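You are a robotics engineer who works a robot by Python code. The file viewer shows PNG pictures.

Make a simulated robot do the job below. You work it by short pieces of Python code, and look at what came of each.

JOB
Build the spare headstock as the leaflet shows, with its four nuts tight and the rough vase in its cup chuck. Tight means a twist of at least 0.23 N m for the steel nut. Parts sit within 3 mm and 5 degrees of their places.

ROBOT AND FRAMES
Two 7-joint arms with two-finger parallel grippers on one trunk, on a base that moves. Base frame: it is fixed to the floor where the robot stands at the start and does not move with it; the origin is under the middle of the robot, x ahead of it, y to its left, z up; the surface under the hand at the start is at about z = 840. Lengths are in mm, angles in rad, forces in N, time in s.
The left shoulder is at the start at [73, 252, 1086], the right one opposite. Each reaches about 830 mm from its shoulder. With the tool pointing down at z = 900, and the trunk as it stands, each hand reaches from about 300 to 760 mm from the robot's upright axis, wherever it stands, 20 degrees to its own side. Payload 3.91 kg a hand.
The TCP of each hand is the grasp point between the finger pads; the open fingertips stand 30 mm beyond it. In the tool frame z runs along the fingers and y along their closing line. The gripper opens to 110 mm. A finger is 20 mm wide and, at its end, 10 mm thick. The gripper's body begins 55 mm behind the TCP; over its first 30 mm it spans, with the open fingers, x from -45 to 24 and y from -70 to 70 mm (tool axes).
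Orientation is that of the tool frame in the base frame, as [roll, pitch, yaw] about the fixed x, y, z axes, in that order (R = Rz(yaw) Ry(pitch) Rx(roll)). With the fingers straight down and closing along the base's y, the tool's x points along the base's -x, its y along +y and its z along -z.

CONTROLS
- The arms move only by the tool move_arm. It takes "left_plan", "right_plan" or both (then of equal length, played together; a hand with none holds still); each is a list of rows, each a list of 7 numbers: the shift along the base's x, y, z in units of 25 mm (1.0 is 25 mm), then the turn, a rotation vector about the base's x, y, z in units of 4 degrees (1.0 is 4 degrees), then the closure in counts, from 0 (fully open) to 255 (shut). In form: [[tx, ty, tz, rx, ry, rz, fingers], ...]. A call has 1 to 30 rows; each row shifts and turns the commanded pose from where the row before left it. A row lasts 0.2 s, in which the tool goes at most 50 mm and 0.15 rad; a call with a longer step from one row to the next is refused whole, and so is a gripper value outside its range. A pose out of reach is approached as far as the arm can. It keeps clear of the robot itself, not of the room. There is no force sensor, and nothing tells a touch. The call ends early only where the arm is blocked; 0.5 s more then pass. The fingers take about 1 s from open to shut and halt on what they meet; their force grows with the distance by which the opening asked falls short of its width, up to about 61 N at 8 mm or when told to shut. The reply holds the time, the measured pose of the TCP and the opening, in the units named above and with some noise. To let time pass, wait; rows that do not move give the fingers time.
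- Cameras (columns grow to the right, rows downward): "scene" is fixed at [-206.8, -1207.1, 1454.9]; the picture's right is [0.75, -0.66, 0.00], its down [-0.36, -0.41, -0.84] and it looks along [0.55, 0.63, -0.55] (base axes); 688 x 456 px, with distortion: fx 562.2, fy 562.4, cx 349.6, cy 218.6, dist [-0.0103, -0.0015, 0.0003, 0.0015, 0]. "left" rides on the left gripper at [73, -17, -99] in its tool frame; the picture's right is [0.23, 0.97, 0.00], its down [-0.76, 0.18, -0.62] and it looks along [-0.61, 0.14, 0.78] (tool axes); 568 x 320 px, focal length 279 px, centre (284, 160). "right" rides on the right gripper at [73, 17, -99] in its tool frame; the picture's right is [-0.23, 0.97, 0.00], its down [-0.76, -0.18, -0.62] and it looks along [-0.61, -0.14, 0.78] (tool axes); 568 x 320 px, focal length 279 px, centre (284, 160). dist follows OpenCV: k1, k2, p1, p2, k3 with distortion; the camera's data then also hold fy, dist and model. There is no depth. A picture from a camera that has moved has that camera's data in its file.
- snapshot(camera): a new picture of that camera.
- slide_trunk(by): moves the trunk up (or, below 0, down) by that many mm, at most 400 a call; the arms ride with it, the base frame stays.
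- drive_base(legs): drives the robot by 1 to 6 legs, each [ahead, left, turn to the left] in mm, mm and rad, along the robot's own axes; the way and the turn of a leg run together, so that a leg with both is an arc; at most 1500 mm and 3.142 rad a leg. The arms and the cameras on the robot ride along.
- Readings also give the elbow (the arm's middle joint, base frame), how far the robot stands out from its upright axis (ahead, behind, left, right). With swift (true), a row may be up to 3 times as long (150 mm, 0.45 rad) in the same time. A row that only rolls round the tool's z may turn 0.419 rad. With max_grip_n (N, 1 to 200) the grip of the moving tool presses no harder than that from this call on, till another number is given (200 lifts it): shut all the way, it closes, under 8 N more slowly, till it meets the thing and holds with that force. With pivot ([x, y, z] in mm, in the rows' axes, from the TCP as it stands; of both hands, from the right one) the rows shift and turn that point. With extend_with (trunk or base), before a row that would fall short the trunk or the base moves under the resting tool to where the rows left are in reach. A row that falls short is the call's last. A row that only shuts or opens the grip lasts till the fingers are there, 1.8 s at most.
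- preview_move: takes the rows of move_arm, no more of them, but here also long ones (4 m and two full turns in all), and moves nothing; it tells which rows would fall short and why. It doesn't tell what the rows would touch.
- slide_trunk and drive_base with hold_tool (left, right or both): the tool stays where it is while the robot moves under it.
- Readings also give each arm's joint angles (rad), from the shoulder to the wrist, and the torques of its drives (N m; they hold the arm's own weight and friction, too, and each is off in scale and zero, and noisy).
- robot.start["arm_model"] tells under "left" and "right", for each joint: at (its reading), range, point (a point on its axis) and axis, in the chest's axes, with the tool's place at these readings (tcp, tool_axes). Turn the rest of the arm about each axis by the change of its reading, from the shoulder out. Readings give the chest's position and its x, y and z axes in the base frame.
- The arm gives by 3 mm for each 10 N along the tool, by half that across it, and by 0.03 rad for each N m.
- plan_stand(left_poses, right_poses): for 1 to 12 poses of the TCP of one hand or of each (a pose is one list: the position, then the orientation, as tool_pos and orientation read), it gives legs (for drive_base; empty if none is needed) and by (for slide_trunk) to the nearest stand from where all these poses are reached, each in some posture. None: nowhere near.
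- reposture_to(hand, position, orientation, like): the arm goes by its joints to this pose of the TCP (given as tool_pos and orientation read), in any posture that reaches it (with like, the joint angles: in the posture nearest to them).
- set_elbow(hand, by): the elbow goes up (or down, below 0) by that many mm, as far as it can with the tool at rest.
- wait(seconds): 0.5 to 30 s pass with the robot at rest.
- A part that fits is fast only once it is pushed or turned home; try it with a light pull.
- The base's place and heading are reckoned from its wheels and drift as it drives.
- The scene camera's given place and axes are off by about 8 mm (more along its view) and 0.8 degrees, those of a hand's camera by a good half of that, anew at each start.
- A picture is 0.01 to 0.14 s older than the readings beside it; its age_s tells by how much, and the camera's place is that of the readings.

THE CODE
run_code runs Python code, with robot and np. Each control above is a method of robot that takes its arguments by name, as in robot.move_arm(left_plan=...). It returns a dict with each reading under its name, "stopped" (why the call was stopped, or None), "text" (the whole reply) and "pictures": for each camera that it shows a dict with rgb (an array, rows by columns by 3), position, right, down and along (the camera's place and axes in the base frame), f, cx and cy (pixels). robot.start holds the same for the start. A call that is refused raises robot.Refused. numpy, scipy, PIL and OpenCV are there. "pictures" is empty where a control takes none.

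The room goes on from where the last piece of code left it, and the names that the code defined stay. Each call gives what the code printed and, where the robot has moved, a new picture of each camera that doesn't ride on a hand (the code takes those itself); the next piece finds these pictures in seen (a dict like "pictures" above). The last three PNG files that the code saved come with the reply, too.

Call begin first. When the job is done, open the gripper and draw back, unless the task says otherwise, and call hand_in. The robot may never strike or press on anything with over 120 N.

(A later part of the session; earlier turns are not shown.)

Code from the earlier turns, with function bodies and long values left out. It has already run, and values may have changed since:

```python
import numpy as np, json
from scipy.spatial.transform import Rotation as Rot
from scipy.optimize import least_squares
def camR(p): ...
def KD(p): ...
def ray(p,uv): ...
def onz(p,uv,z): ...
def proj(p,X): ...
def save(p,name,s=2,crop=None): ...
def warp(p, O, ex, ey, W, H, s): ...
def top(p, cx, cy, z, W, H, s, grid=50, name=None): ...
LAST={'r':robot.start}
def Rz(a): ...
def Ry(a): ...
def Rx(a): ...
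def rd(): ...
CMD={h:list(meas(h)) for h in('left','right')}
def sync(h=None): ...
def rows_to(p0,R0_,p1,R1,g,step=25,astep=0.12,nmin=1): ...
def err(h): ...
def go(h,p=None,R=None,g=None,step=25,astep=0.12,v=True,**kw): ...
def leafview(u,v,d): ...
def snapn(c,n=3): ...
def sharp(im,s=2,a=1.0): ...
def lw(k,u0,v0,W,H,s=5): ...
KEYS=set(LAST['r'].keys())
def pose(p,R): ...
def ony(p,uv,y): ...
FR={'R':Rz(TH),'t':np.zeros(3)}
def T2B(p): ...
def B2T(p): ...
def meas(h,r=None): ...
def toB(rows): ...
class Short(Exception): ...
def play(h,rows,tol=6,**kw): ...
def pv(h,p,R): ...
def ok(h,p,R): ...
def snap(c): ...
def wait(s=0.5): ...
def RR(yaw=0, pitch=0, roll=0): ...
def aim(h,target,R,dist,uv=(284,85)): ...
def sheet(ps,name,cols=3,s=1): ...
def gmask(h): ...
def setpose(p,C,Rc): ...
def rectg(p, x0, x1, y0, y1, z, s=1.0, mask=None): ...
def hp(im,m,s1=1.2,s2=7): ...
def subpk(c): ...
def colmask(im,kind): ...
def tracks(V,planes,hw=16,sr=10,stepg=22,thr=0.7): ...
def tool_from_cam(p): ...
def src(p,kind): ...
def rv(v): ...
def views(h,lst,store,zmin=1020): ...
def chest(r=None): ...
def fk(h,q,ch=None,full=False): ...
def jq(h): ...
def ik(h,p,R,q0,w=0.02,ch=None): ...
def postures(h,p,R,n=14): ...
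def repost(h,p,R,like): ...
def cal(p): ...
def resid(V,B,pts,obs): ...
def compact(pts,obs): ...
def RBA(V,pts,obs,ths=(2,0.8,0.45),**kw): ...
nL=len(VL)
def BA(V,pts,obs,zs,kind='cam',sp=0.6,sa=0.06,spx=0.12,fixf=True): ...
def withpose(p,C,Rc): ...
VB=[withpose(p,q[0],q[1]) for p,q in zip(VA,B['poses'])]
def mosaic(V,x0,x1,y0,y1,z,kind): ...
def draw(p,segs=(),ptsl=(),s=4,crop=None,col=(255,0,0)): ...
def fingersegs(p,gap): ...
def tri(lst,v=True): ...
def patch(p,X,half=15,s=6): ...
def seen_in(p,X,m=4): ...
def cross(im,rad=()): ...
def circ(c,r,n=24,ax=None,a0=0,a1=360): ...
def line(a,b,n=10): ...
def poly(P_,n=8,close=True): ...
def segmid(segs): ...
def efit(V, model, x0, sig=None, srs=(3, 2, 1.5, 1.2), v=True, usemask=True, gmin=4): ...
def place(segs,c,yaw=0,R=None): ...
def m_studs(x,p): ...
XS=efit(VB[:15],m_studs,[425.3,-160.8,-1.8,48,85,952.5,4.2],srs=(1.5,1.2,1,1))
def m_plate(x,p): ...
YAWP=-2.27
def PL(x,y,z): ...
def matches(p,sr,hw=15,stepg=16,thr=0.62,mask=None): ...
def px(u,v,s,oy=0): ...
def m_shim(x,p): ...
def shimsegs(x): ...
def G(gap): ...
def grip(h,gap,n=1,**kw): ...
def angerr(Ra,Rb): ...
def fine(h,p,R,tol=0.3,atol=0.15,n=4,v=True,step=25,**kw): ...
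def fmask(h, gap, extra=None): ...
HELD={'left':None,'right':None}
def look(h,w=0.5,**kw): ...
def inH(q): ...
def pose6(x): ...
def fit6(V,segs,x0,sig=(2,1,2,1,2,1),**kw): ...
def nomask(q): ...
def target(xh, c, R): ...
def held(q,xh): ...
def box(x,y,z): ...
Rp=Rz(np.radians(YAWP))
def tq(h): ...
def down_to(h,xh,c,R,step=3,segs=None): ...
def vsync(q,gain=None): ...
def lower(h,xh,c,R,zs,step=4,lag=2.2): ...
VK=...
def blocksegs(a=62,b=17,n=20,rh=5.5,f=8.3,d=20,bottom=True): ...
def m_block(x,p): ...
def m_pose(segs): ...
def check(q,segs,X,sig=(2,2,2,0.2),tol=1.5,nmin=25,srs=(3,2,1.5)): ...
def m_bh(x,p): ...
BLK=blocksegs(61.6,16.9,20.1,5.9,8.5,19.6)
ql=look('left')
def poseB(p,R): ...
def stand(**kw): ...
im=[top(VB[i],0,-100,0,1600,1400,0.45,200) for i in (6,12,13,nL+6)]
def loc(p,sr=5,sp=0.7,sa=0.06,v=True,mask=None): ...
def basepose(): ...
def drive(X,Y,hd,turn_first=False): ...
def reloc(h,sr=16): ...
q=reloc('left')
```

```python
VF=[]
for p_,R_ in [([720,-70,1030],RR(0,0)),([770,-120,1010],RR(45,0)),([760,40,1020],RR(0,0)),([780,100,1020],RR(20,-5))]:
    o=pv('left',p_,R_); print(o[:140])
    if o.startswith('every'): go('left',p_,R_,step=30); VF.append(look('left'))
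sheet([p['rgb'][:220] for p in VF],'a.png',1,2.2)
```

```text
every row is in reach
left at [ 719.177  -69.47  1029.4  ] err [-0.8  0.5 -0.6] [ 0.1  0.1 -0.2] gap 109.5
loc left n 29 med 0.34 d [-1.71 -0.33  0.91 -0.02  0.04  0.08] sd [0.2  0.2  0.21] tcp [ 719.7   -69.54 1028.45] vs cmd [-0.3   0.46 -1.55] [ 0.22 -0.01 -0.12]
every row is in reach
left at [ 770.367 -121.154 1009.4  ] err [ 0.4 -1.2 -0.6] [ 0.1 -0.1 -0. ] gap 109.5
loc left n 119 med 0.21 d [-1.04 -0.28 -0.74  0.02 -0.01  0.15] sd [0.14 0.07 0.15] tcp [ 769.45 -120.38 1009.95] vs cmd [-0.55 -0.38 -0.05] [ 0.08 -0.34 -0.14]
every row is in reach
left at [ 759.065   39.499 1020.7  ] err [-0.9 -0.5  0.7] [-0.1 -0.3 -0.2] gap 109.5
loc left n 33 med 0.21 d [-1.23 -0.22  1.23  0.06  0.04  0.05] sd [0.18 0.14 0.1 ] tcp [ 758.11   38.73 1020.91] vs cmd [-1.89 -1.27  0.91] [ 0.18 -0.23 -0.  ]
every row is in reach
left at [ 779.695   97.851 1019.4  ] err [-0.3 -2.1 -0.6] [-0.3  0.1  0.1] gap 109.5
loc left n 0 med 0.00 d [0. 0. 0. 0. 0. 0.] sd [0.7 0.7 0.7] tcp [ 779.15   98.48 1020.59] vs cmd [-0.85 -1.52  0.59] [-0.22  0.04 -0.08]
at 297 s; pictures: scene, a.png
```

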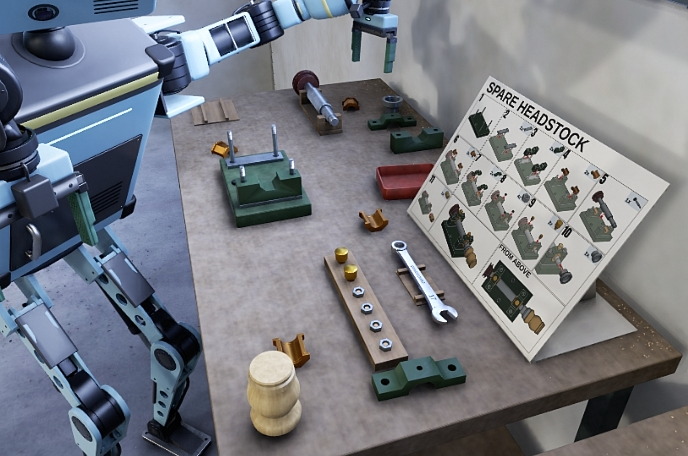

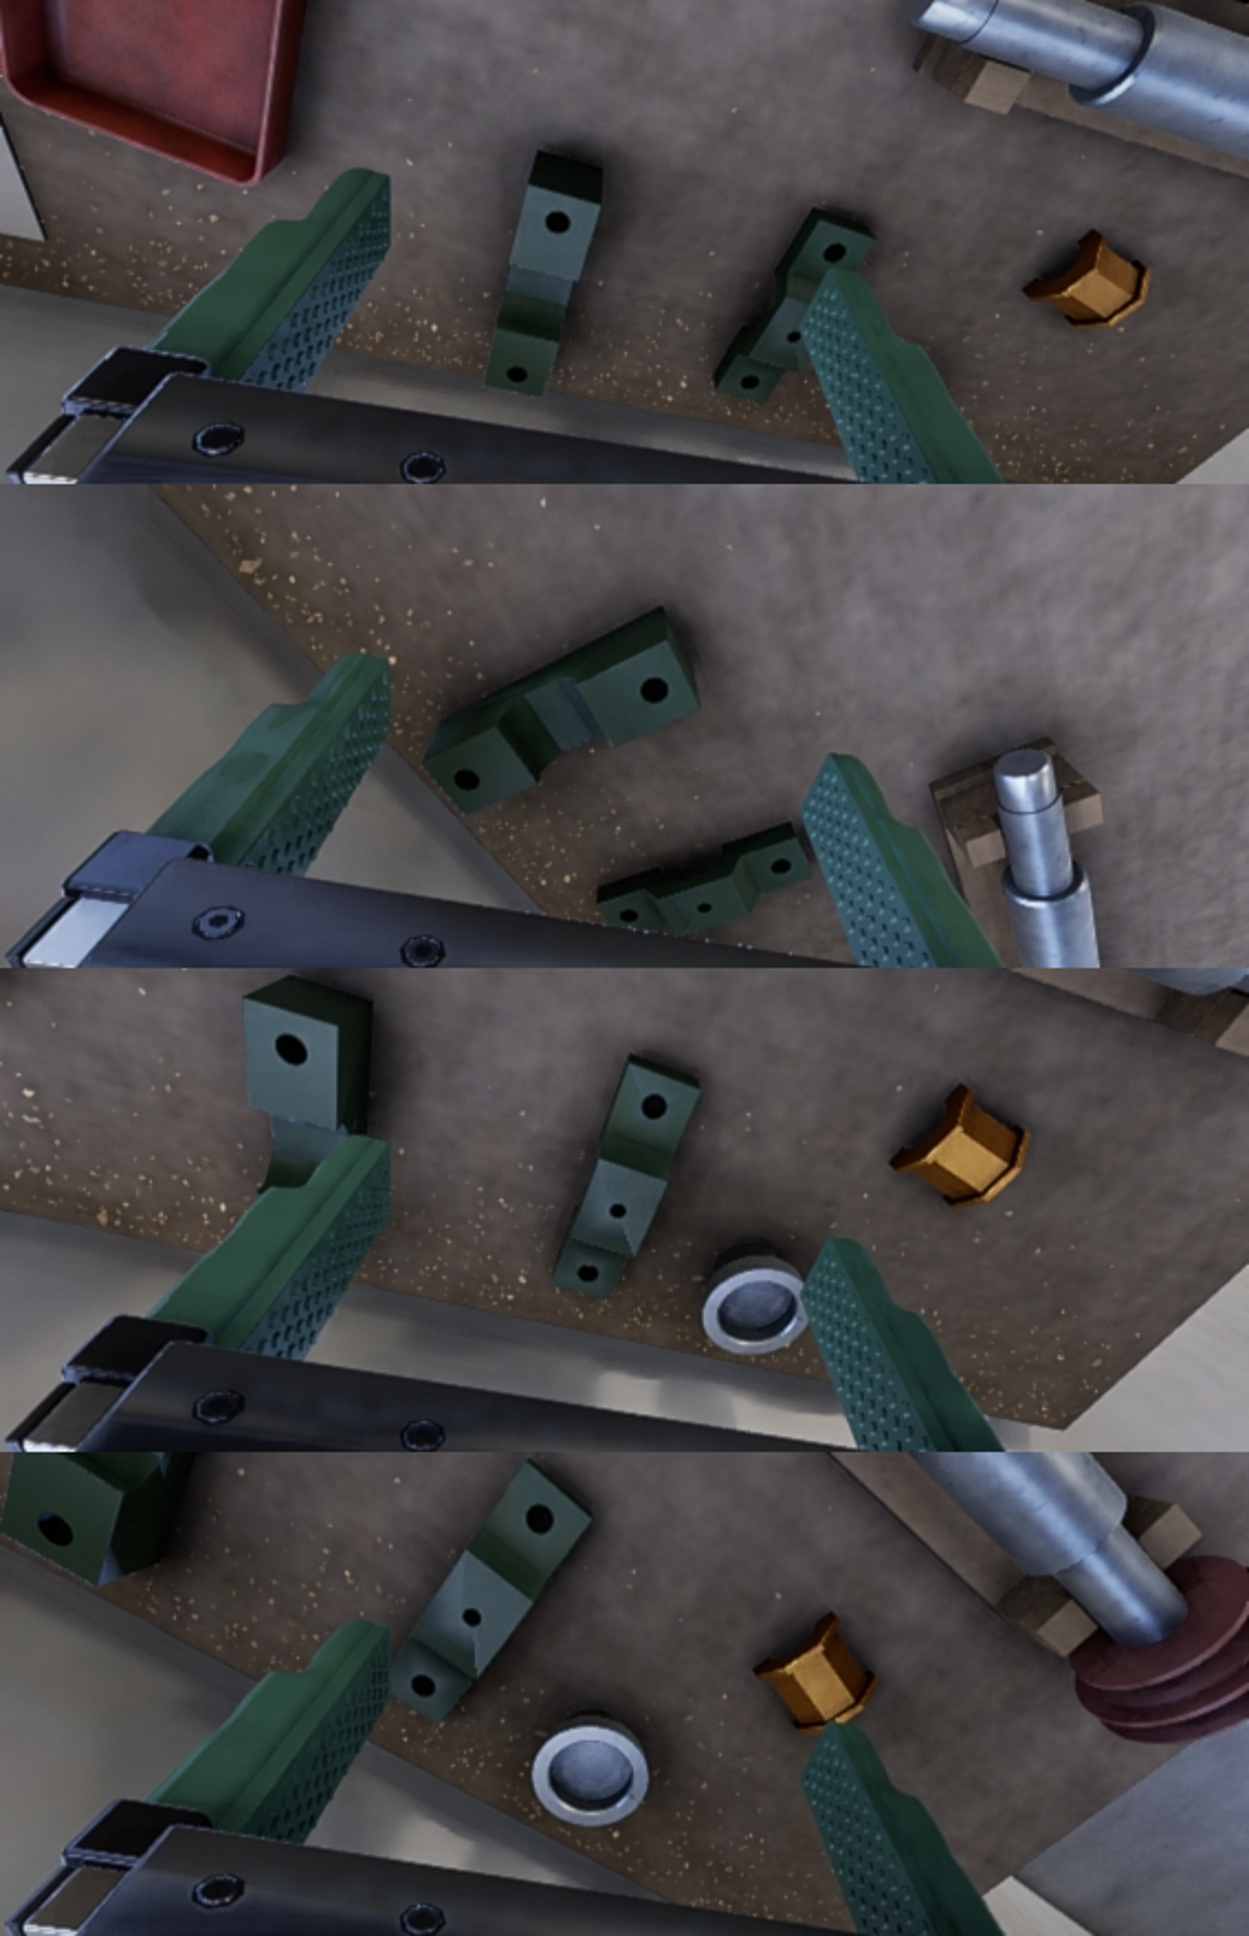

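```python
s=2.2
h1=onz(VF[0],px(557,222,s),882.4); h2=onz(VF[0],px(517,374,s),882.4); print(h1,h2)
c=(h1+h2)/2
XB=efit(VF[:3],m_pose(BLK),[c[0],c[1],np.degrees(np.arctan2((h2-h1)[1],(h2-h1)[0])),882.4],sig=[3,3,3,1],gmin=2.5)
Rg=RR(XB[2])
print(pv('left',[XB[0],XB[1],875],Rg))
go('left',[XB[0]-10,XB[1],1000],Rg,g=G(52),step=30)
q=fine('left',[XB[0],XB[1],935],Rg,n=1,step=15)
Xn=check(q,BLK,XB,tol=2.5)
go('left',[Xn[0],Xn[1],905],Rg,step=8); q=look('left'); vsync(q)
Xn=check(q,BLK,Xn,tol=2.5)
go('left',[Xn[0],Xn[1],875],Rg,step=6)
qa=look('left')
grip('left',0,max_grip_n=200)
HELD['left']=[box((-63,63),(-18,18),(-10,35))]
qb=look('left')
go('left',CMD['left'][0]+[0,0,25],step=5)
q2=look('left')
xx=efit([nomask(inH(p)) for p in(qb,q2)],m_pose(BLK),[0,0.5,0,882.4-qb['t'][2]],sig=[2,1,0.2,0.6],gmin=2)
sheet([draw(inH(p),m_pose(BLK)(xx,0),s=3,crop=(120,0,450,230)) for p in(qb,q2)],'a.png',2)
```

```text
[774.272 -84.047 882.4  ] [869.871 -90.777 882.4  ]
fit [821.879 -87.346  -4.06  882.576] 
  sd [0.074 0.056 0.074 0.126] n 260 med px 0.19
every row is in reach
left at [812.38 -88.04 997.6 ] err [ 0.5 -0.7 -2.4] [-0.  -0.1 -0.1] gap 65.2
 fine left n 9 sd [0.24 0.22 0.48] err [-0.42 -0.42 -0.7 ] [-0.11  0.01 -0.09] read [-0.1 -0.6  0.3]
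 check [822.115 -87.08   -4.224 882.237] n 91 med 0.21 OK
left at [821.851 -88.088 903.1  ] err [-0.3 -1.  -1.9] [-0.1 -0.1 -0.1] gap 52.2
loc left n 7 med 0.31 d [-1.33 -0.54  0.04 -0.    0.01  0.  ] sd [0.23 0.21 0.44] tcp [820.88 -87.17 903.68] vs cmd [-1.23 -0.09 -1.32] [ 0.03 -0.02 -0.07]
 check [822.025 -87.237  -4.182 882.595] n 82 med 0.23 OK
left at [822.433 -87.108 873.3  ] err [ 0.4  0.1 -1.7] [-0.1 -0.2 -0.1] gap 52.2
loc left n 4 med 0.30 d [-0.14 -0.11 -0.16  0.01  0.01  0.01] sd [0.23 0.26 0.41] tcp [821.26 -87.14 874.89] vs cmd [-0.76  0.09 -0.11] [ 0.07 -0.03 -0.16]
left gap 33.8
loc left n 0 med 0.00 d [0. 0. 0. 0. 0. 0.] sd [0.7 0.7 0.7] tcp [821.37 -87.25 875.07] vs cmd [-0.65 -0.01  0.07] [ 0.02 -0.05 -0.18]
left at [822.077 -87.569 899.4  ] err [ 0.1 -0.3 -0.6] [-0.1 -0.1 -0.1] gap 33.8
loc left n 9 med 0.41 d [-1.99 -0.25 -0.11  0.    0.01 -0.04] sd [0.23 0.21 0.42] tcp [820.61 -87.52 899.79] vs cmd [-1.41 -0.28 -0.21] [-0.04  0.01 -0.06]
fit [ 0.766  0.289 -0.12   8.264] 
  sd [0.051 0.076 0.093 0.135] n 130 med px 0.17
at 308 s; pictures: scene, a.png
```

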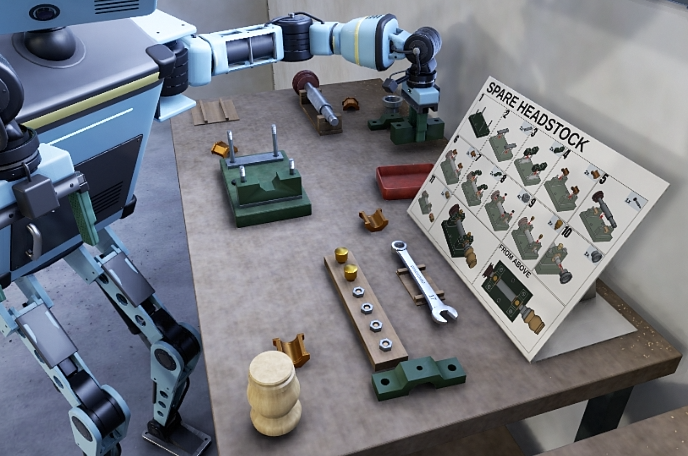

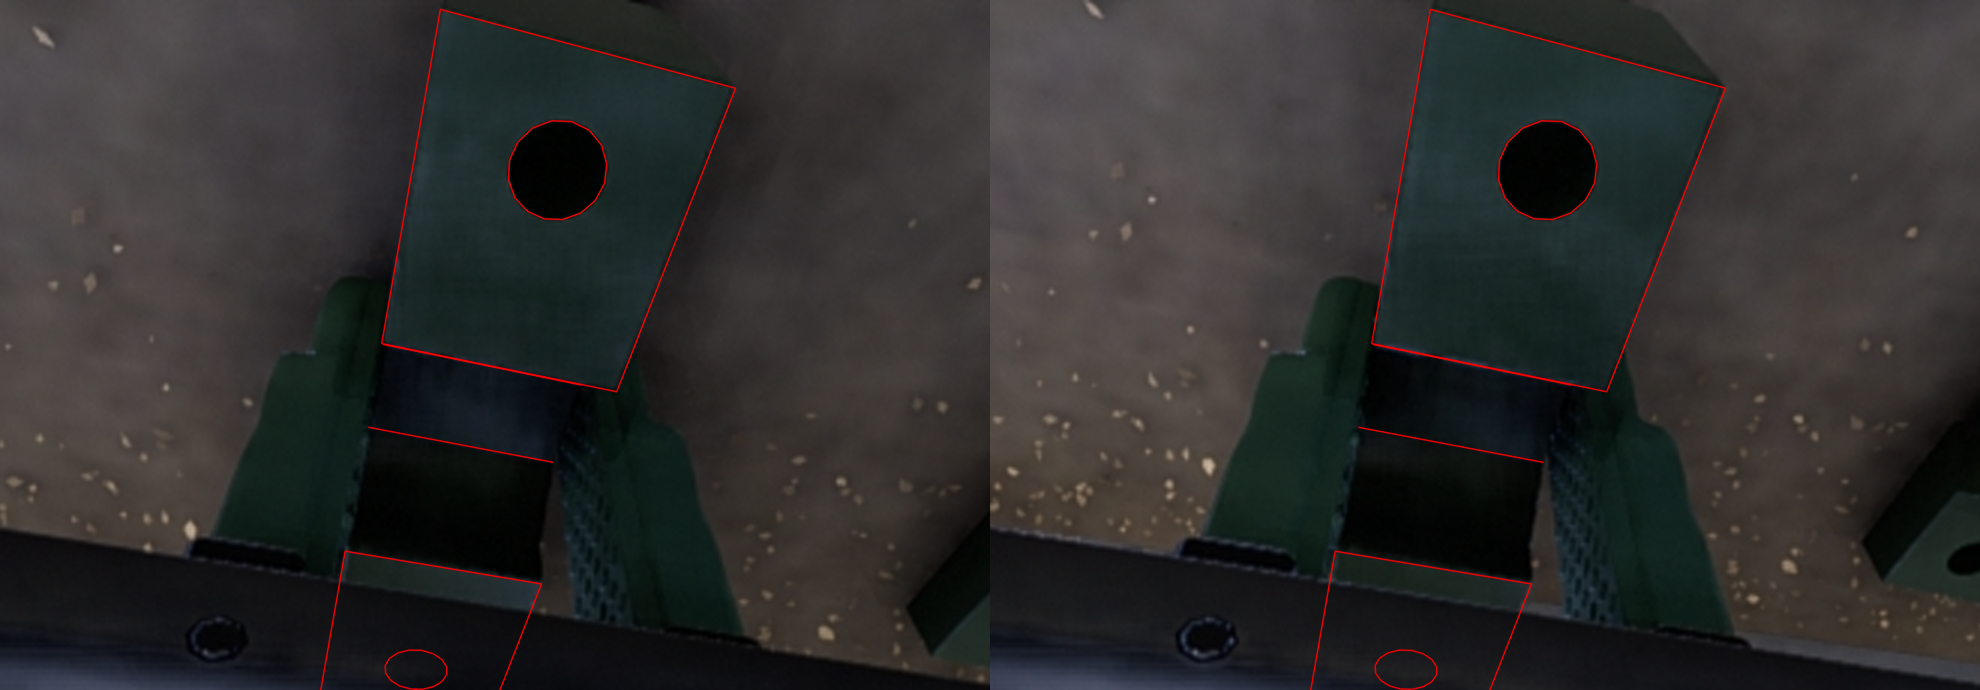

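```python
xh=np.array([xx[0],xx[1],8.0,0,0,xx[2]])
go('left',[815,-87,1030],step=20)
go('left',[570,-260,1040],RR(-30),step=25)
drive(5,-134,0,turn_first=True)
go('left',[450,-20,1030],RR(YAWP),step=25)
q=reloc('left'); 
xx=efit([nomask(inH(q))],m_pose(BLK),[xh[0],xh[1],0,8.0],sig=[2,1,0.2,0.2],gmin=2)
xh=np.array([xx[0],xx[1],xx[3],0,0,xx[2]])
p_,R_=target(xh,PL(0,85,1012),Rp); q=fine('left',p_,R_,n=1,step=15)
p_,R_=target(xh,PL(0,85,998),Rp); q=fine('left',p_,R_,tol=0.6,atol=0.3,n=4,step=6)
qs,good=lower('left',xh,PL(0,85,0),Rp,[992,987,975,950,926,920.3])
sheet([draw(q,m_studs(XS,0),s=2,crop=(120,0,450,230)) for q in qs[-4:]],'a.png',2)
```

```text
left at [ 815.542  -87.338 1027.4  ] err [ 0.5 -0.3 -2.6] [-0.1 -0.1 -0.1] gap 33.8
left at [ 569.686 -258.88  1040.2  ] err [-0.3  1.1  0.2] [-0.2 -0.2 -0. ] gap 33.8
drive [[0, 0, 0.9014714352917624], [-22.437773154299645, -4.900631732468128, 0]] None [] [   9.4 -135.4    0.7]
left at [ 450.154  -18.846 1027.1  ] err [ 0.2  1.2 -2.9] [0.2 0.2 0.1] gap 33.8
loc left n 179 med 0.11 d [-0.31 -1.22  0.77  0.02 -0.   -0.01] sd [0.14 0.09 0.2 ] tcp [ 450.31  -21.66 1028.32] vs cmd [ 0.31 -1.66 -1.68] [0.23 0.23 0.05]
fit [ 0.877  0.344 -0.028  8.075] 
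  sd [0.049 0.087 0.102 0.152] n 68 med px 0.29
 fine left n 177 sd [0.12 0.09 0.18] err [-0.63 -1.1  -0.76] [0.22 0.22 0.02] read [-1.4 -1.4 -1.5]
 fine left n 168 sd [0.12 0.09 0.17] err [0.3 0.6 0.1] [ 0.07 -0.23  0.01] read [0.3 1.6 0.2]
n 161 err [-0.55 -0.82  0.28] [ 0.03 -0.24  0.02] read [ 0.1 -0.3  0.1] tq [19.95  1.69 11.59 -2.34  0.12 -0.3  -0.01] gap 33.8
n 156 err [-0.23  0.58 -0.17] [ 0.04 -0.25  0.01] read [-0.1  1.5 -0.2] tq [19.63  1.8  11.46 -2.06  0.14 -0.25  0.01] gap 33.8
n 147 err [0.04 0.11 0.18] [ 0.06 -0.23  0.02] read [-0.3  0.6  0.3] tq [20.07  1.71 11.69 -2.03  0.2  -0.25 -0.02] gap 33.8
n 102 err [-0.59 -0.81  0.26] [ 0.03 -0.24  0.04] read [-0.6 -0.4  0.2] tq [19.56  1.3  11.71 -1.6   0.17 -0.26 -0.03] gap 33.8
n 72 err [-0.75 -0.84  0.46] [ 0.04 -0.28  0.03] read [-1.6 -0.2  0.6] tq [20.39  0.86 11.59 -0.83  0.14 -0.28 -0.01] gap 33.8
n 67 err [-0.68 -0.06  0.47] [ 0.01 -0.1   0.04] read [-1.4  0.3  0.9] tq [19.51  1.16 11.25 -0.76  0.05 -0.31  0.01] gap 33.8
at 333 s; pictures: scene, a.png
```

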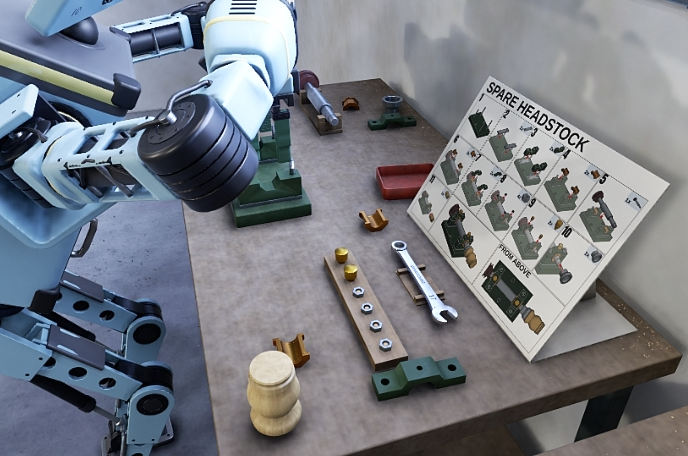

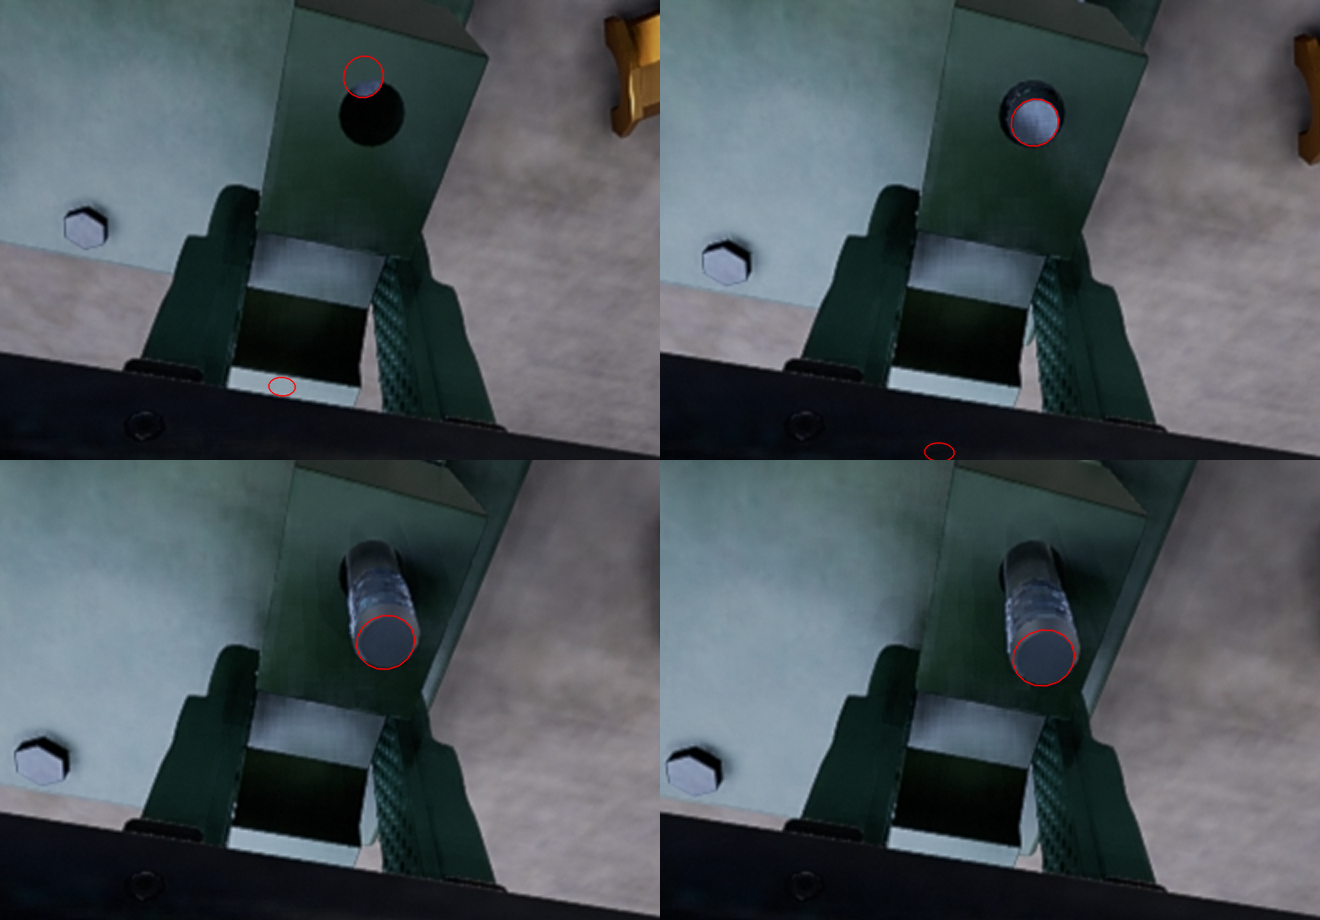

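```python
go('left',CMD['left'][0]+[0.6,0,-0.3],step=3)
grip('left',52); HELD['left']=None
go('left',CMD['left'][0]+[0,0,100],step=15)
go('left',[400,-120,1050],RR(0),g=0,step=25); qa=look('left')
go('left',[420,-40,1030],RR(-50,10),step=25); qb=look('left')
XBL=efit([qa,qb],m_pose(BLK),[*PL(0,85,0)[:2],YAWP,920.7],sig=[2,2,2,2]); print(PL(0,85,0))
XBR=efit([qa,qb],m_pose(BLK),[*PL(0,-85,0)[:2],YAWP,920.7],sig=[2,2,2,2]); print(PL(0,-85,0))
save(draw(qa,m_pose(BLK)(XBL,0)+m_pose(BLK)(XBR,0),s=3,crop=(100,0,480,200)),'a.png',1)
go('left',[450,130,1050],RR(0),step=35)
VC=[]
for p_,R_ in [([560,-360,960],RR(0,0)),([590,-320,940],RR(-90,0)),([600,-400,950],RR(80,5))]:
    o=pv('right',p_,R_); print(o[:140])
    if o.startswith('every'): 
        go('right',[p_[0],p_[1],1000],R_,step=30,astep=0.14); go('right',p_,R_,step=20); VC.append(look('right')); go('right',[p_[0],p_[1],1000],R_,step=30,v=False)
sheet([p['rgb'][:200,140:430] for p in VC],'b.png',2,3)
```

```text
left at [427.308 -76.585 912.2  ] err [-1.1 -0.9  0.3] [-0.  -0.2  0.2] gap 33.8
left gap 51.8
left at [ 427.822  -77.35  1014.3  ] err [-0.6 -1.6  2.4] [-0.  -0.2  0.2] gap 51.8
left at [ 398.674 -120.558 1050.3  ] err [-1.3 -0.6  0.3] [-0.  -0.2  0.1] gap 109.7
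loc left n 223 med 0.11 d [-1.2  -0.63  0.34  0.01  0.01 -0.1 ] sd [0.11 0.09 0.06] tcp [ 399.39 -120.8  1049.62] vs cmd [-0.61 -0.8  -0.38] [ 0.02 -0.13 -0.02]
left at [ 420.273  -39.71  1029.5  ] err [ 0.3  0.3 -0.5] [-0.1 -0.3 -0.1] gap 109.7
loc left n 40 med 0.11 d [-0.05 -0.11 -0.22 -0.02  0.02 -0.03] sd [0.2  0.15 0.11] tcp [ 418.88  -40.72 1029.81] vs cmd [-1.12 -0.72 -0.19] [ 0.14 -0.34 -0.03]
fit [428.646 -75.964  -2.162 921.116] 
  sd [0.056 0.045 0.056 0.114] n 187 med px 0.18
[428.667 -75.417   0.   ]
fit [ 421.741 -245.932   -1.793  921.16 ] 
  sd [0.166 0.275 0.252 0.374] n 62 med px 0.21
[ 421.933 -245.283    0.   ]
left at [ 449.235  127.9   1048.9  ] err [-0.8 -2.1 -1.1] [-0.  -0.1  0.3] gap 109.7
every row is in reach
right at [ 558.302 -359.173  999.7  ] err [-1.7  0.8 -0.3] [-0.1 -0.1 -0. ] gap 109.9
right at [ 560.278 -358.185  959.3  ] err [ 0.3  1.8 -0.7] [-0.1 -0.1 -0. ] gap 109.9
loc right n 46 med 0.27 d [ 0.02 -1.07 -0.16  0.03  0.01  0.06] sd [0.11 0.09 0.09] tcp [ 560.14 -359.78  960.73] vs cmd [0.14 0.22 0.73] [-0.16 -0.01 -0.04]
every row is in reach
right at [ 589.444 -320.232 1001.   ] err [-0.6 -0.2  1. ] [-0.1  0.1 -0.3] gap 109.9
right at [ 589.302 -319.321  939.   ] err [-0.7  0.7 -1. ] [-0.1  0.1 -0.2] gap 109.9
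loc right n 77 med 0.32 d [-1.27 -0.57  1.41  0.   -0.04  0.02] sd [0.07 0.1  0.11] tcp [ 587.73 -320.02  940.52] vs cmd [-2.27 -0.02  0.52] [ 0.03  0.12 -0.06]
every row is in reach
right at [ 600.09  -400.048  999.4  ] err [ 0.1 -0.  -0.6] [0.2 0.1 0.3] gap 109.9
right at [ 600.831 -400.295  949.6  ] err [ 0.8 -0.3 -0.4] [0.2 0.2 0.2] gap 109.9
loc right n 20 med 0.51 d [-0.14 -1.69 -0.68 -0.01  0.02 -0.03] sd [0.13 0.13 0.15] tcp [ 599.21 -400.63  950.66] vs cmd [-0.79 -0.63  0.66] [ 0.03 -0.03 -0.09]
at 359 s; pictures: scene, a.png, b.png
```

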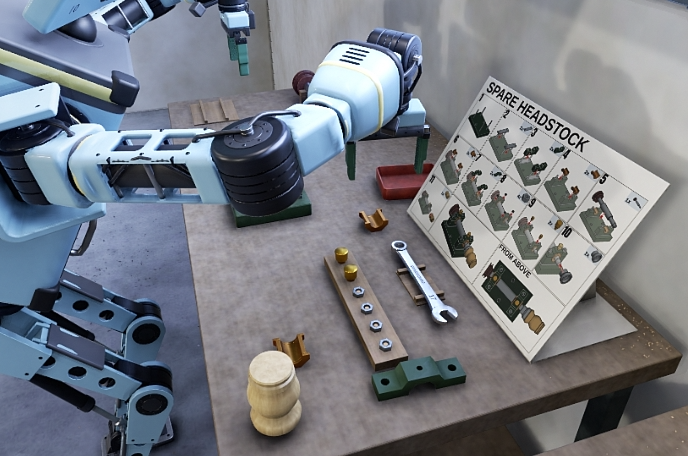

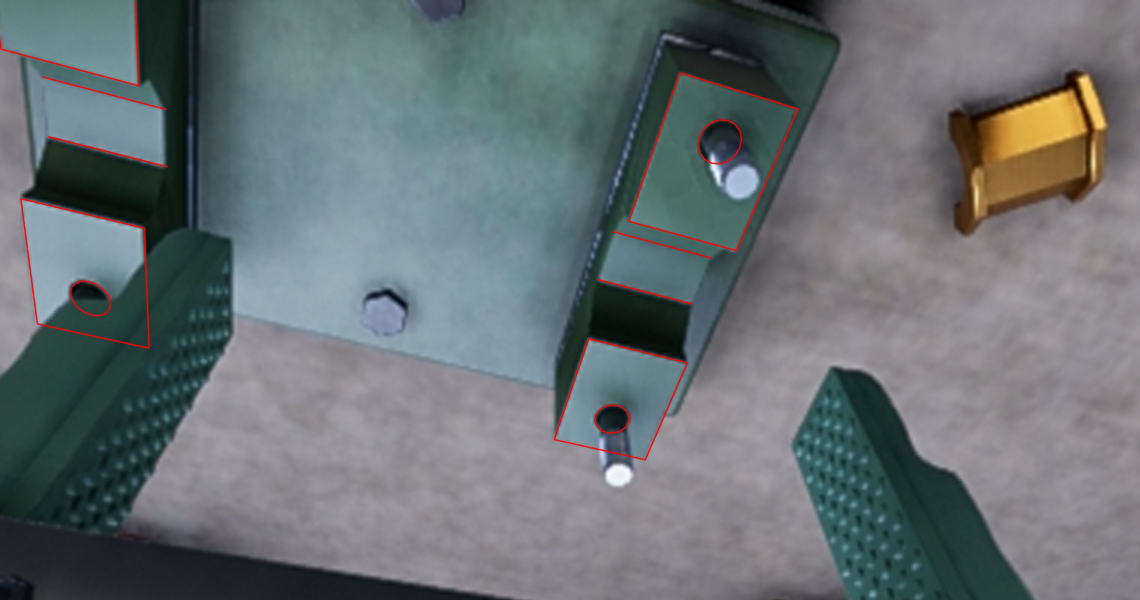

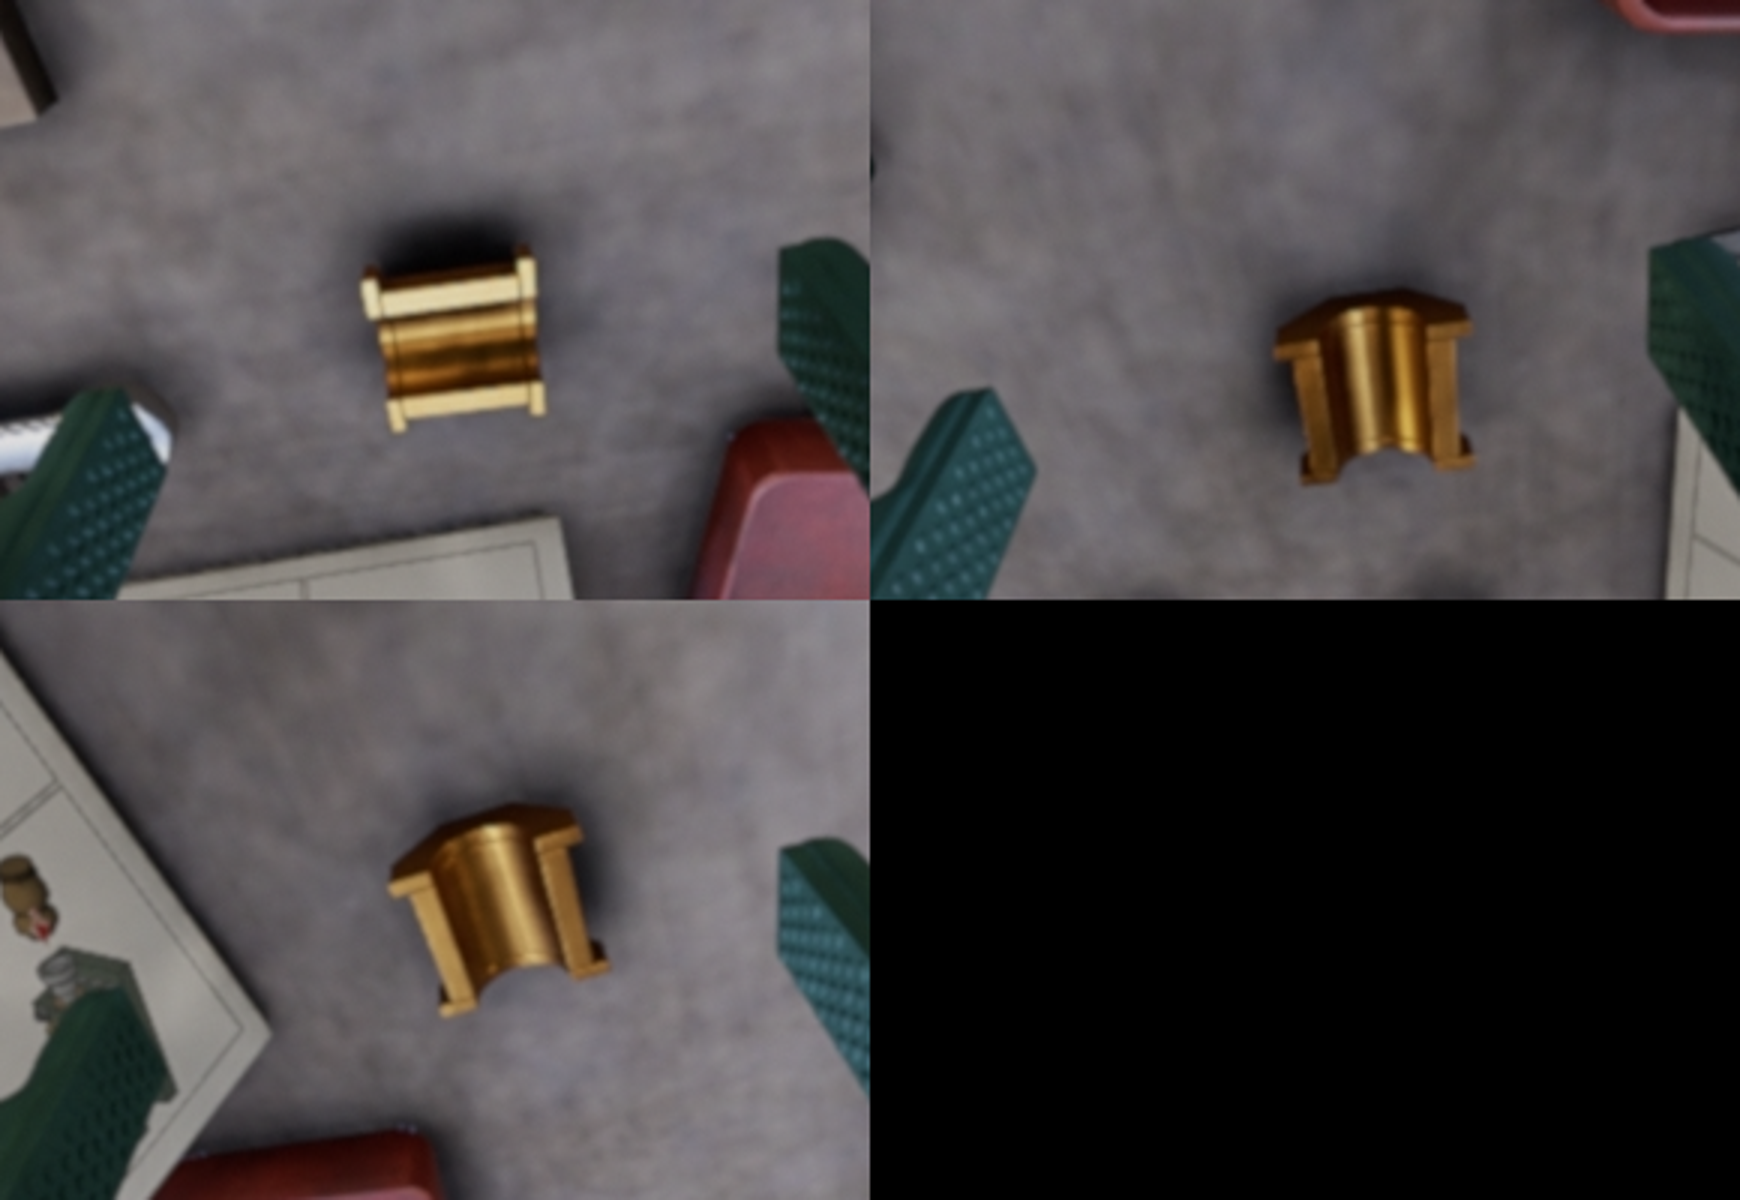

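```python
def pxc(u,v,ox,oy,s=3,cx=140): return ((u-ox+.5)/s-.5+cx,(v-oy+.5)/s-.5)
A=tri([(VC[0],pxc(534,257,0,0)),(VC[1],pxc(1275,348,870,0)),(VC[2],pxc(610,968,0,600))])
Bq=tri([(VC[0],pxc(394,432,0,0)),(VC[1],pxc(1474,463,870,0)),(VC[2],pxc(389,884,0,600))])
def shellsegs(L=22,t=4.5,w2=24,w1=19.7,rb=12.5,n=4):
    out=[]
    for sx in(-1,1):
        P_=[[rb,L],[w2,L],[w2,L-t],[w1,L-t],[w1,-L+t],[w2,-L+t],[w2,-L],[rb,-L]]
        P_=[np.array([sx*a,b,0.]) for a,b in P_]
        for a,b,k in zip(P_,P_[1:]+P_[:1],[4,2,2,10,2,2,4,12]): out.append(line(a,b,k))
    return out
def m_shell(x,p): return place(shellsegs(*x[4:]),[x[0],x[1],x[3]],x[2])
c=(A+Bq)/2
XC=efit(VC+[VK[0]],m_shell,[c[0],c[1],-2.3,c[2],22,4.5,24,19.7,12.5],sig=[3,3,3,3,2,1,2,2,2],srs=(2,1.5,1.2,1))
def crop_at(p,X,w=45,h=38): u,v=proj(p,X); u=int(np.clip(u,w,568-w)); v=int(np.clip(v,h,320-h)); return (u-w,v-h,u+w,v+h)
sheet([draw(p,m_shell(XC,0),s=8,crop=crop_at(p,[XC[0],XC[1],XC[3]])) for p in VC+[VK[0]]],'a.png',2)
```

```text
tri [ 574.57  -340.268  862.947] [[-1.0, 0.0], [-0.1, -0.6], [0.1, 0.6]]
tri [ 616.702 -386.071  862.879] [[-0.0, -0.7], [0.3, 0.4], [-0.3, 0.4]]
fit [ 595.644 -363.236   -4.848  863.297   21.487    3.889   23.061   19.154   12.579] 
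  sd [0.034 0.044 0.088 0.069 0.048 0.092 0.081 0.041 0.043] n 284 med px 0.13
at 359 s; pictures: a.png
```

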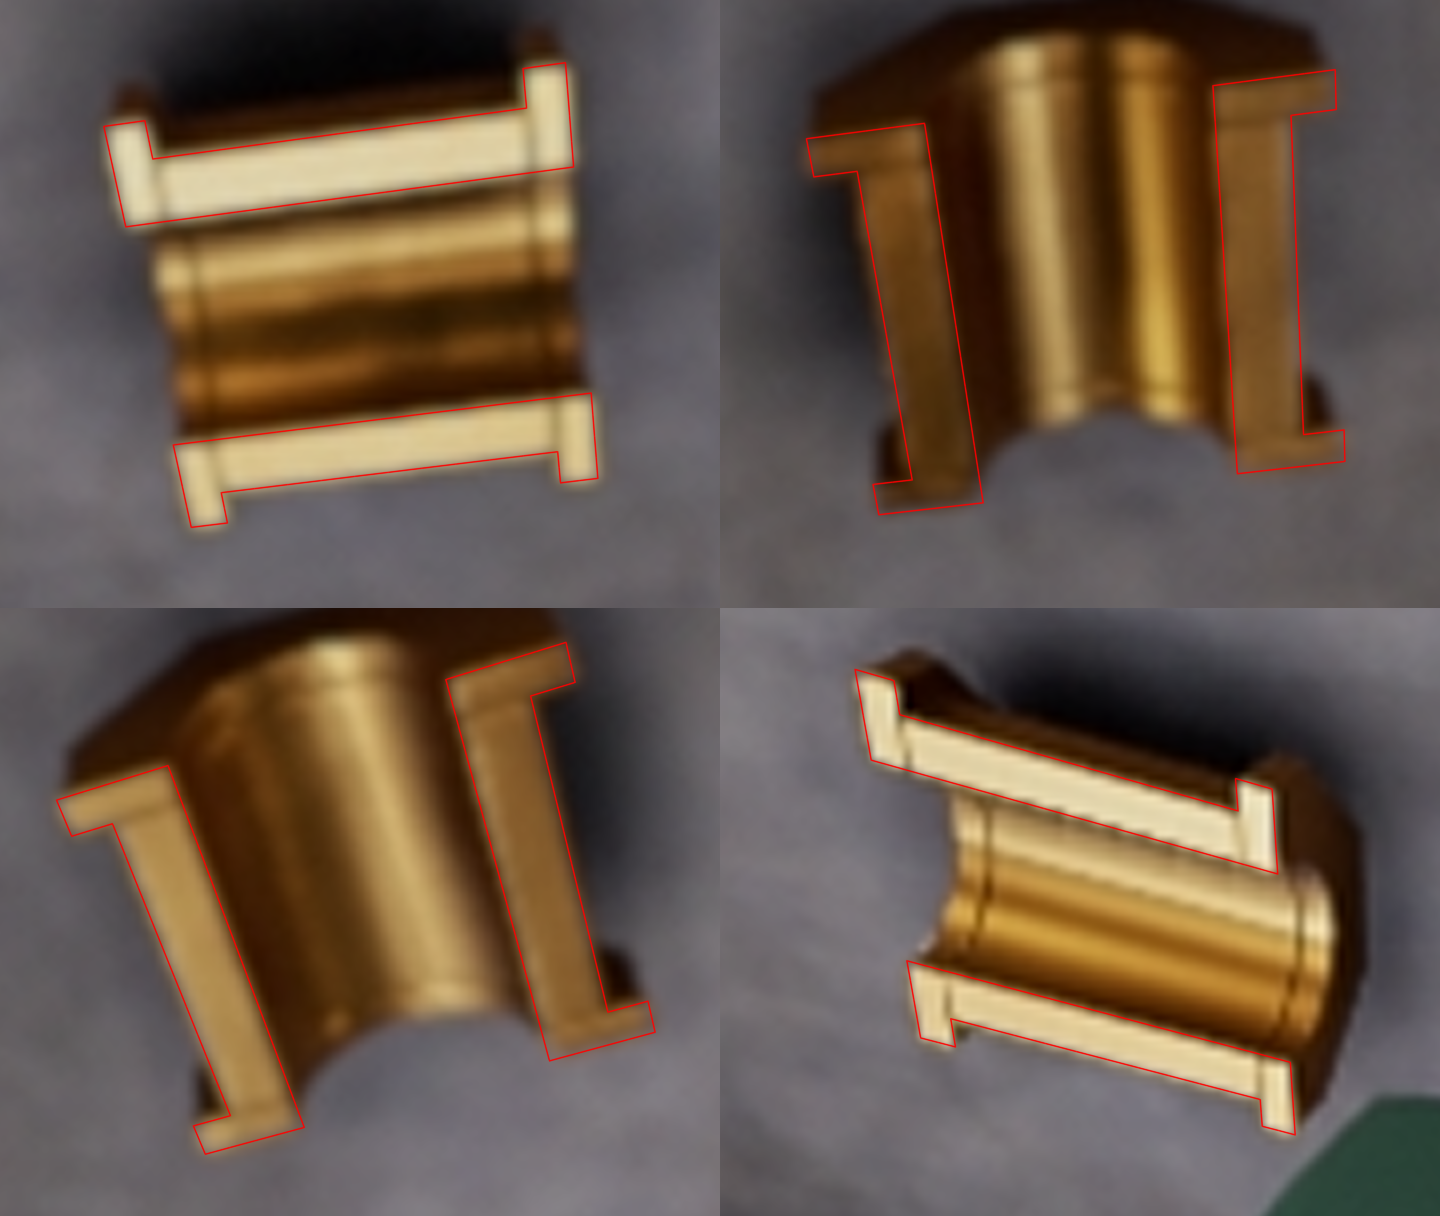

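```python
SHELL=shellsegs(21.5,3.85,23.05,19.15,12.6)
def pick(h,segs,X,yaw,zg,gap,force,heldbox,pre=(50,28),dxy=(0,0),zs=1000,tol=2.5,nmin=20):
    Rg=RR(yaw); off=Rz(np.radians(yaw))@np.array([dxy[0],dxy[1],0])
    o=pv(h,np.array([X[0],X[1],zg])+off,Rg)
    if not o.startswith('every'): print('PV',o)
    go(h,np.array([X[0],X[1],zs])+off,Rg,g=G(gap),step=30,astep=0.14,v=False)
    Xn=np.array(X[:4],float)
    for dz in pre:
        go(h,np.array([Xn[0],Xn[1],zg+dz])+off,Rg,step=15,v=False); q=look(h); vsync(q)
        Xn=check(q,segs,Xn,tol=tol,nmin=nmin)
    go(h,np.array([Xn[0],Xn[1],zg])+off,Rg,step=6)
    grip(h,0,max_grip_n=force); HELD[h]=[heldbox]
    qb=look(h)
    go(h,CMD[h][0]+[0,0,25],step=6,v=False); q2=look(h)
    x0=[-dxy[0],0.4-dxy[1],(X[2]-yaw+45)%90-45+90*round(((X[2]-yaw+90)%180-90)/90),X[3]-qb['t'][2]]
    xx=efit([nomask(inH(p)) for p in(qb,q2)],m_pose(segs),x0,sig=[2,1,0.3,0.6],gmin=2)
    sheet([draw(inH(p),m_pose(segs)(xx,0),s=3,crop=(120,0,450,230)) for p in(qb,q2)],'pick.png',2)
    return np.array([xx[0],xx[1],xx[3],0,0,xx[2]])
xh=pick('right',SHELL,XC,XC[2],872.7,60,30,box((-24,24),(-22,22),(8,32)))
```

```text
loc right n 15 med 0.45 d [-0.26 -1.86  0.13 -0.05  0.03 -0.03] sd [0.12 0.13 0.2 ] tcp [ 594.91 -363.71  923.21] vs cmd [-0.73 -0.48  0.51] [-0.07 -0.03  0.09]
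 check [ 595.698 -363.      -4.886  863.292] n 76 med 0.11 OK
loc right n 11 med 0.45 d [-0.75 -1.73  0.24 -0.01  0.03 -0.  ] sd [0.1  0.11 0.16] tcp [ 595.62 -363.27  900.54] vs cmd [-0.08 -0.27 -0.16] [-0.07  0.05  0.1 ]
 check [ 596.207 -363.586   -4.879  862.152] n 76 med 0.13 OK
right at [ 595.914 -363.342  871.7  ] err [-0.3  0.2 -1. ] [-0.  -0.1  0.2] gap 59.7
right gap 42.6
loc right n 7 med 0.59 d [-0.09 -1.58  0.58 -0.01 -0.   -0.01] sd [0.09 0.17 0.26] tcp [ 596.32 -363.13  872.86] vs cmd [0.11 0.46 0.16] [-0.01  0.01  0.06]
loc right n 12 med 0.54 d [-0.58 -1.31  0.36  0.01  0.02 -0.04] sd [0.11 0.15 0.26] tcp [ 597.7  -363.8   897.77] vs cmd [ 1.49 -0.21  0.07] [-0.05  0.03  0.08]
fit [-0.702  0.586 -0.182 -9.262] 
  sd [0.118 0.04  0.096 0.145] n 150 med px 0.26
at 370 s; pictures: scene, pick.png
```

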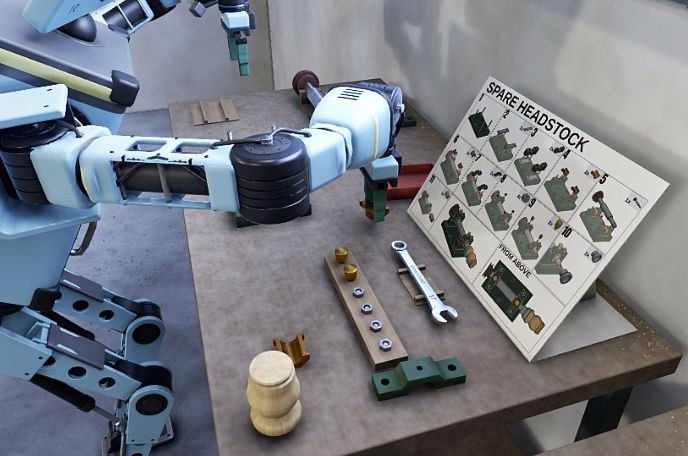

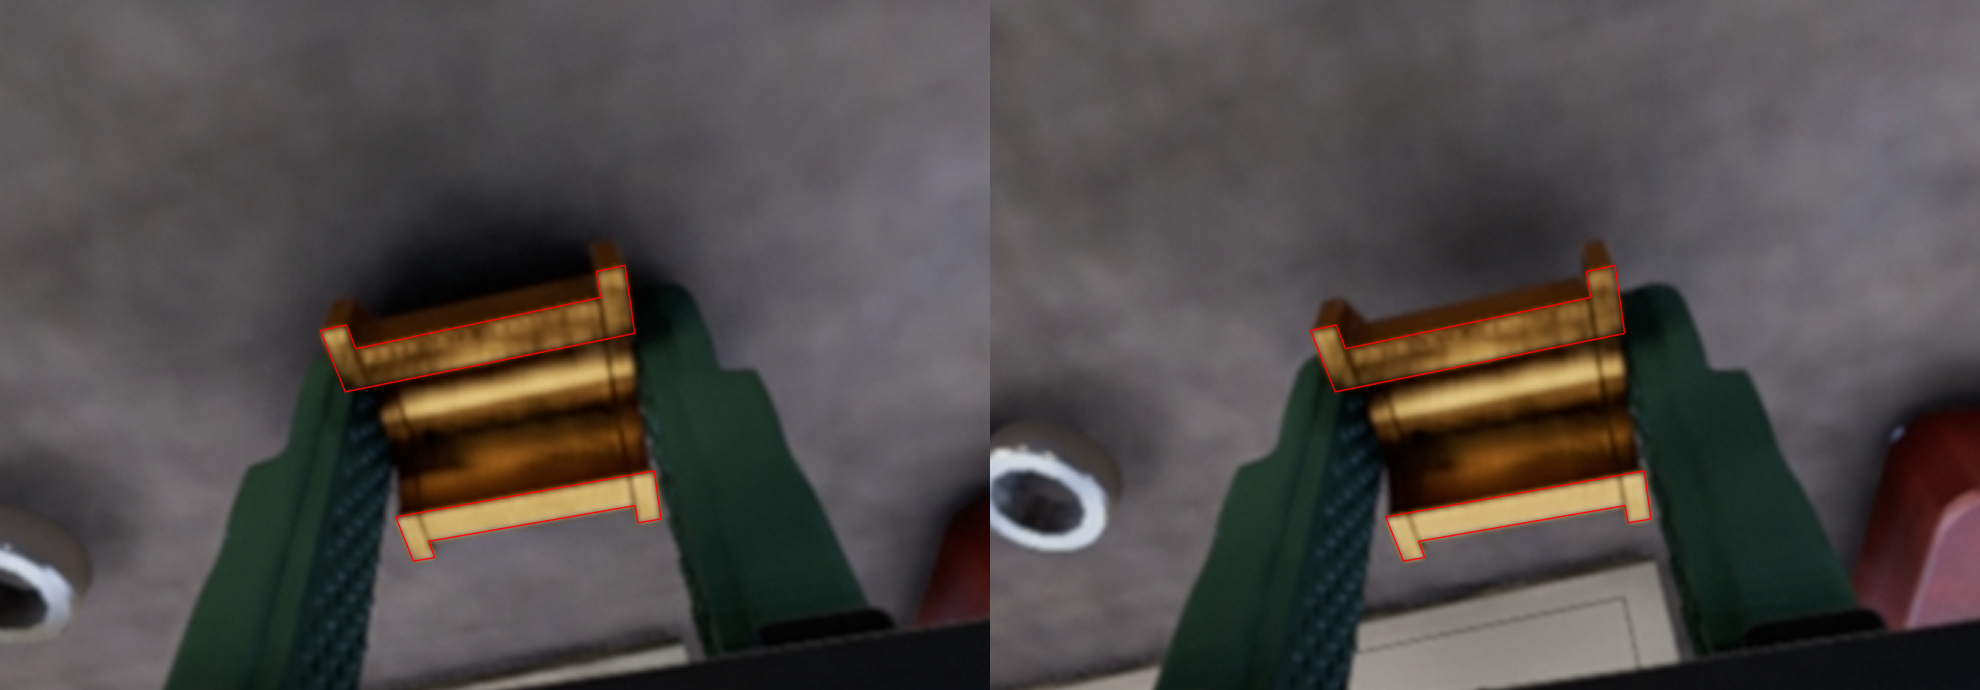

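```python
def Rzd(a): return Rz(np.radians(a))
def objmask(q,h):
    r=dict(q); r['mask']=fmask(h,q['gap'],HELD[h]); return r
go('right',[596,-363,1010],step=25)
p_,R_=target(xh,[XBR[0],XBR[1],1000],Rzd(-1.85)); go('right',p_,R_,step=30)
p_,R_=target(xh,[XBR[0],XBR[1],965],Rzd(-1.85)); q=fine('right',p_,R_,n=1,step=15)
Xb=check(objmask(q,'right'),BLK,XBR,sig=(1,1,1,0.2),nmin=15)
p_,R_=target(xh,[Xb[0],Xb[1],938],Rzd(Xb[2])); q=fine('right',p_,R_,n=3,tol=0.4,atol=0.3,step=8)
Xb=check(objmask(q,'right'),BLK,XBR,sig=(1,1,1,0.2),nmin=15)
c,Ro=held(q,xh); print(c)
save(draw(q,m_pose(BLK)(Xb,0)+place(SHELL,c,R=Ro),s=4,crop=(120,0,450,230)),'a.png',1)
```

```text
right at [ 597.598 -361.609 1012.6  ] err [1.6 1.4 2.6] [-0.   0.   0.2] gap 42.6
right at [ 422.26  -247.393 1008.2  ] err [-0.2 -0.9 -1.1] [-0.1 -0.1 -0.2] gap 42.6
 fine right n 104 sd [0.09 0.09 0.07] err [0.94 0.02 0.4 ] [-0.2  -0.01 -0.14] read [ 2.   0.3 -0.2]
 check [ 421.625 -245.805   -1.821  921.117] n 29 med 0.27 OK
 fine right n 76 sd [0.08 0.09 0.06] err [0.25 0.57 0.29] [-0.19  0.03 -0.17] read [ 0.3  1.6 -0.5]
 fine right n 76 sd [0.08 0.09 0.06] err [0.22 0.51 0.42] [-0.19  0.02 -0.17] read [ 0.3  1.6 -0.4]
 fine right n 80 sd [0.08 0.09 0.06] err [ 0.15  0.35 -0.05] [ 0.26 -0.15 -0.18] read [ 0.2  1.3 -0.9]
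 check [ 421.998 -245.863   -2.021  920.746] n 38 med 0.14 OK
[ 421.802 -245.412  937.947]
at 378 s; pictures: scene, a.png
```

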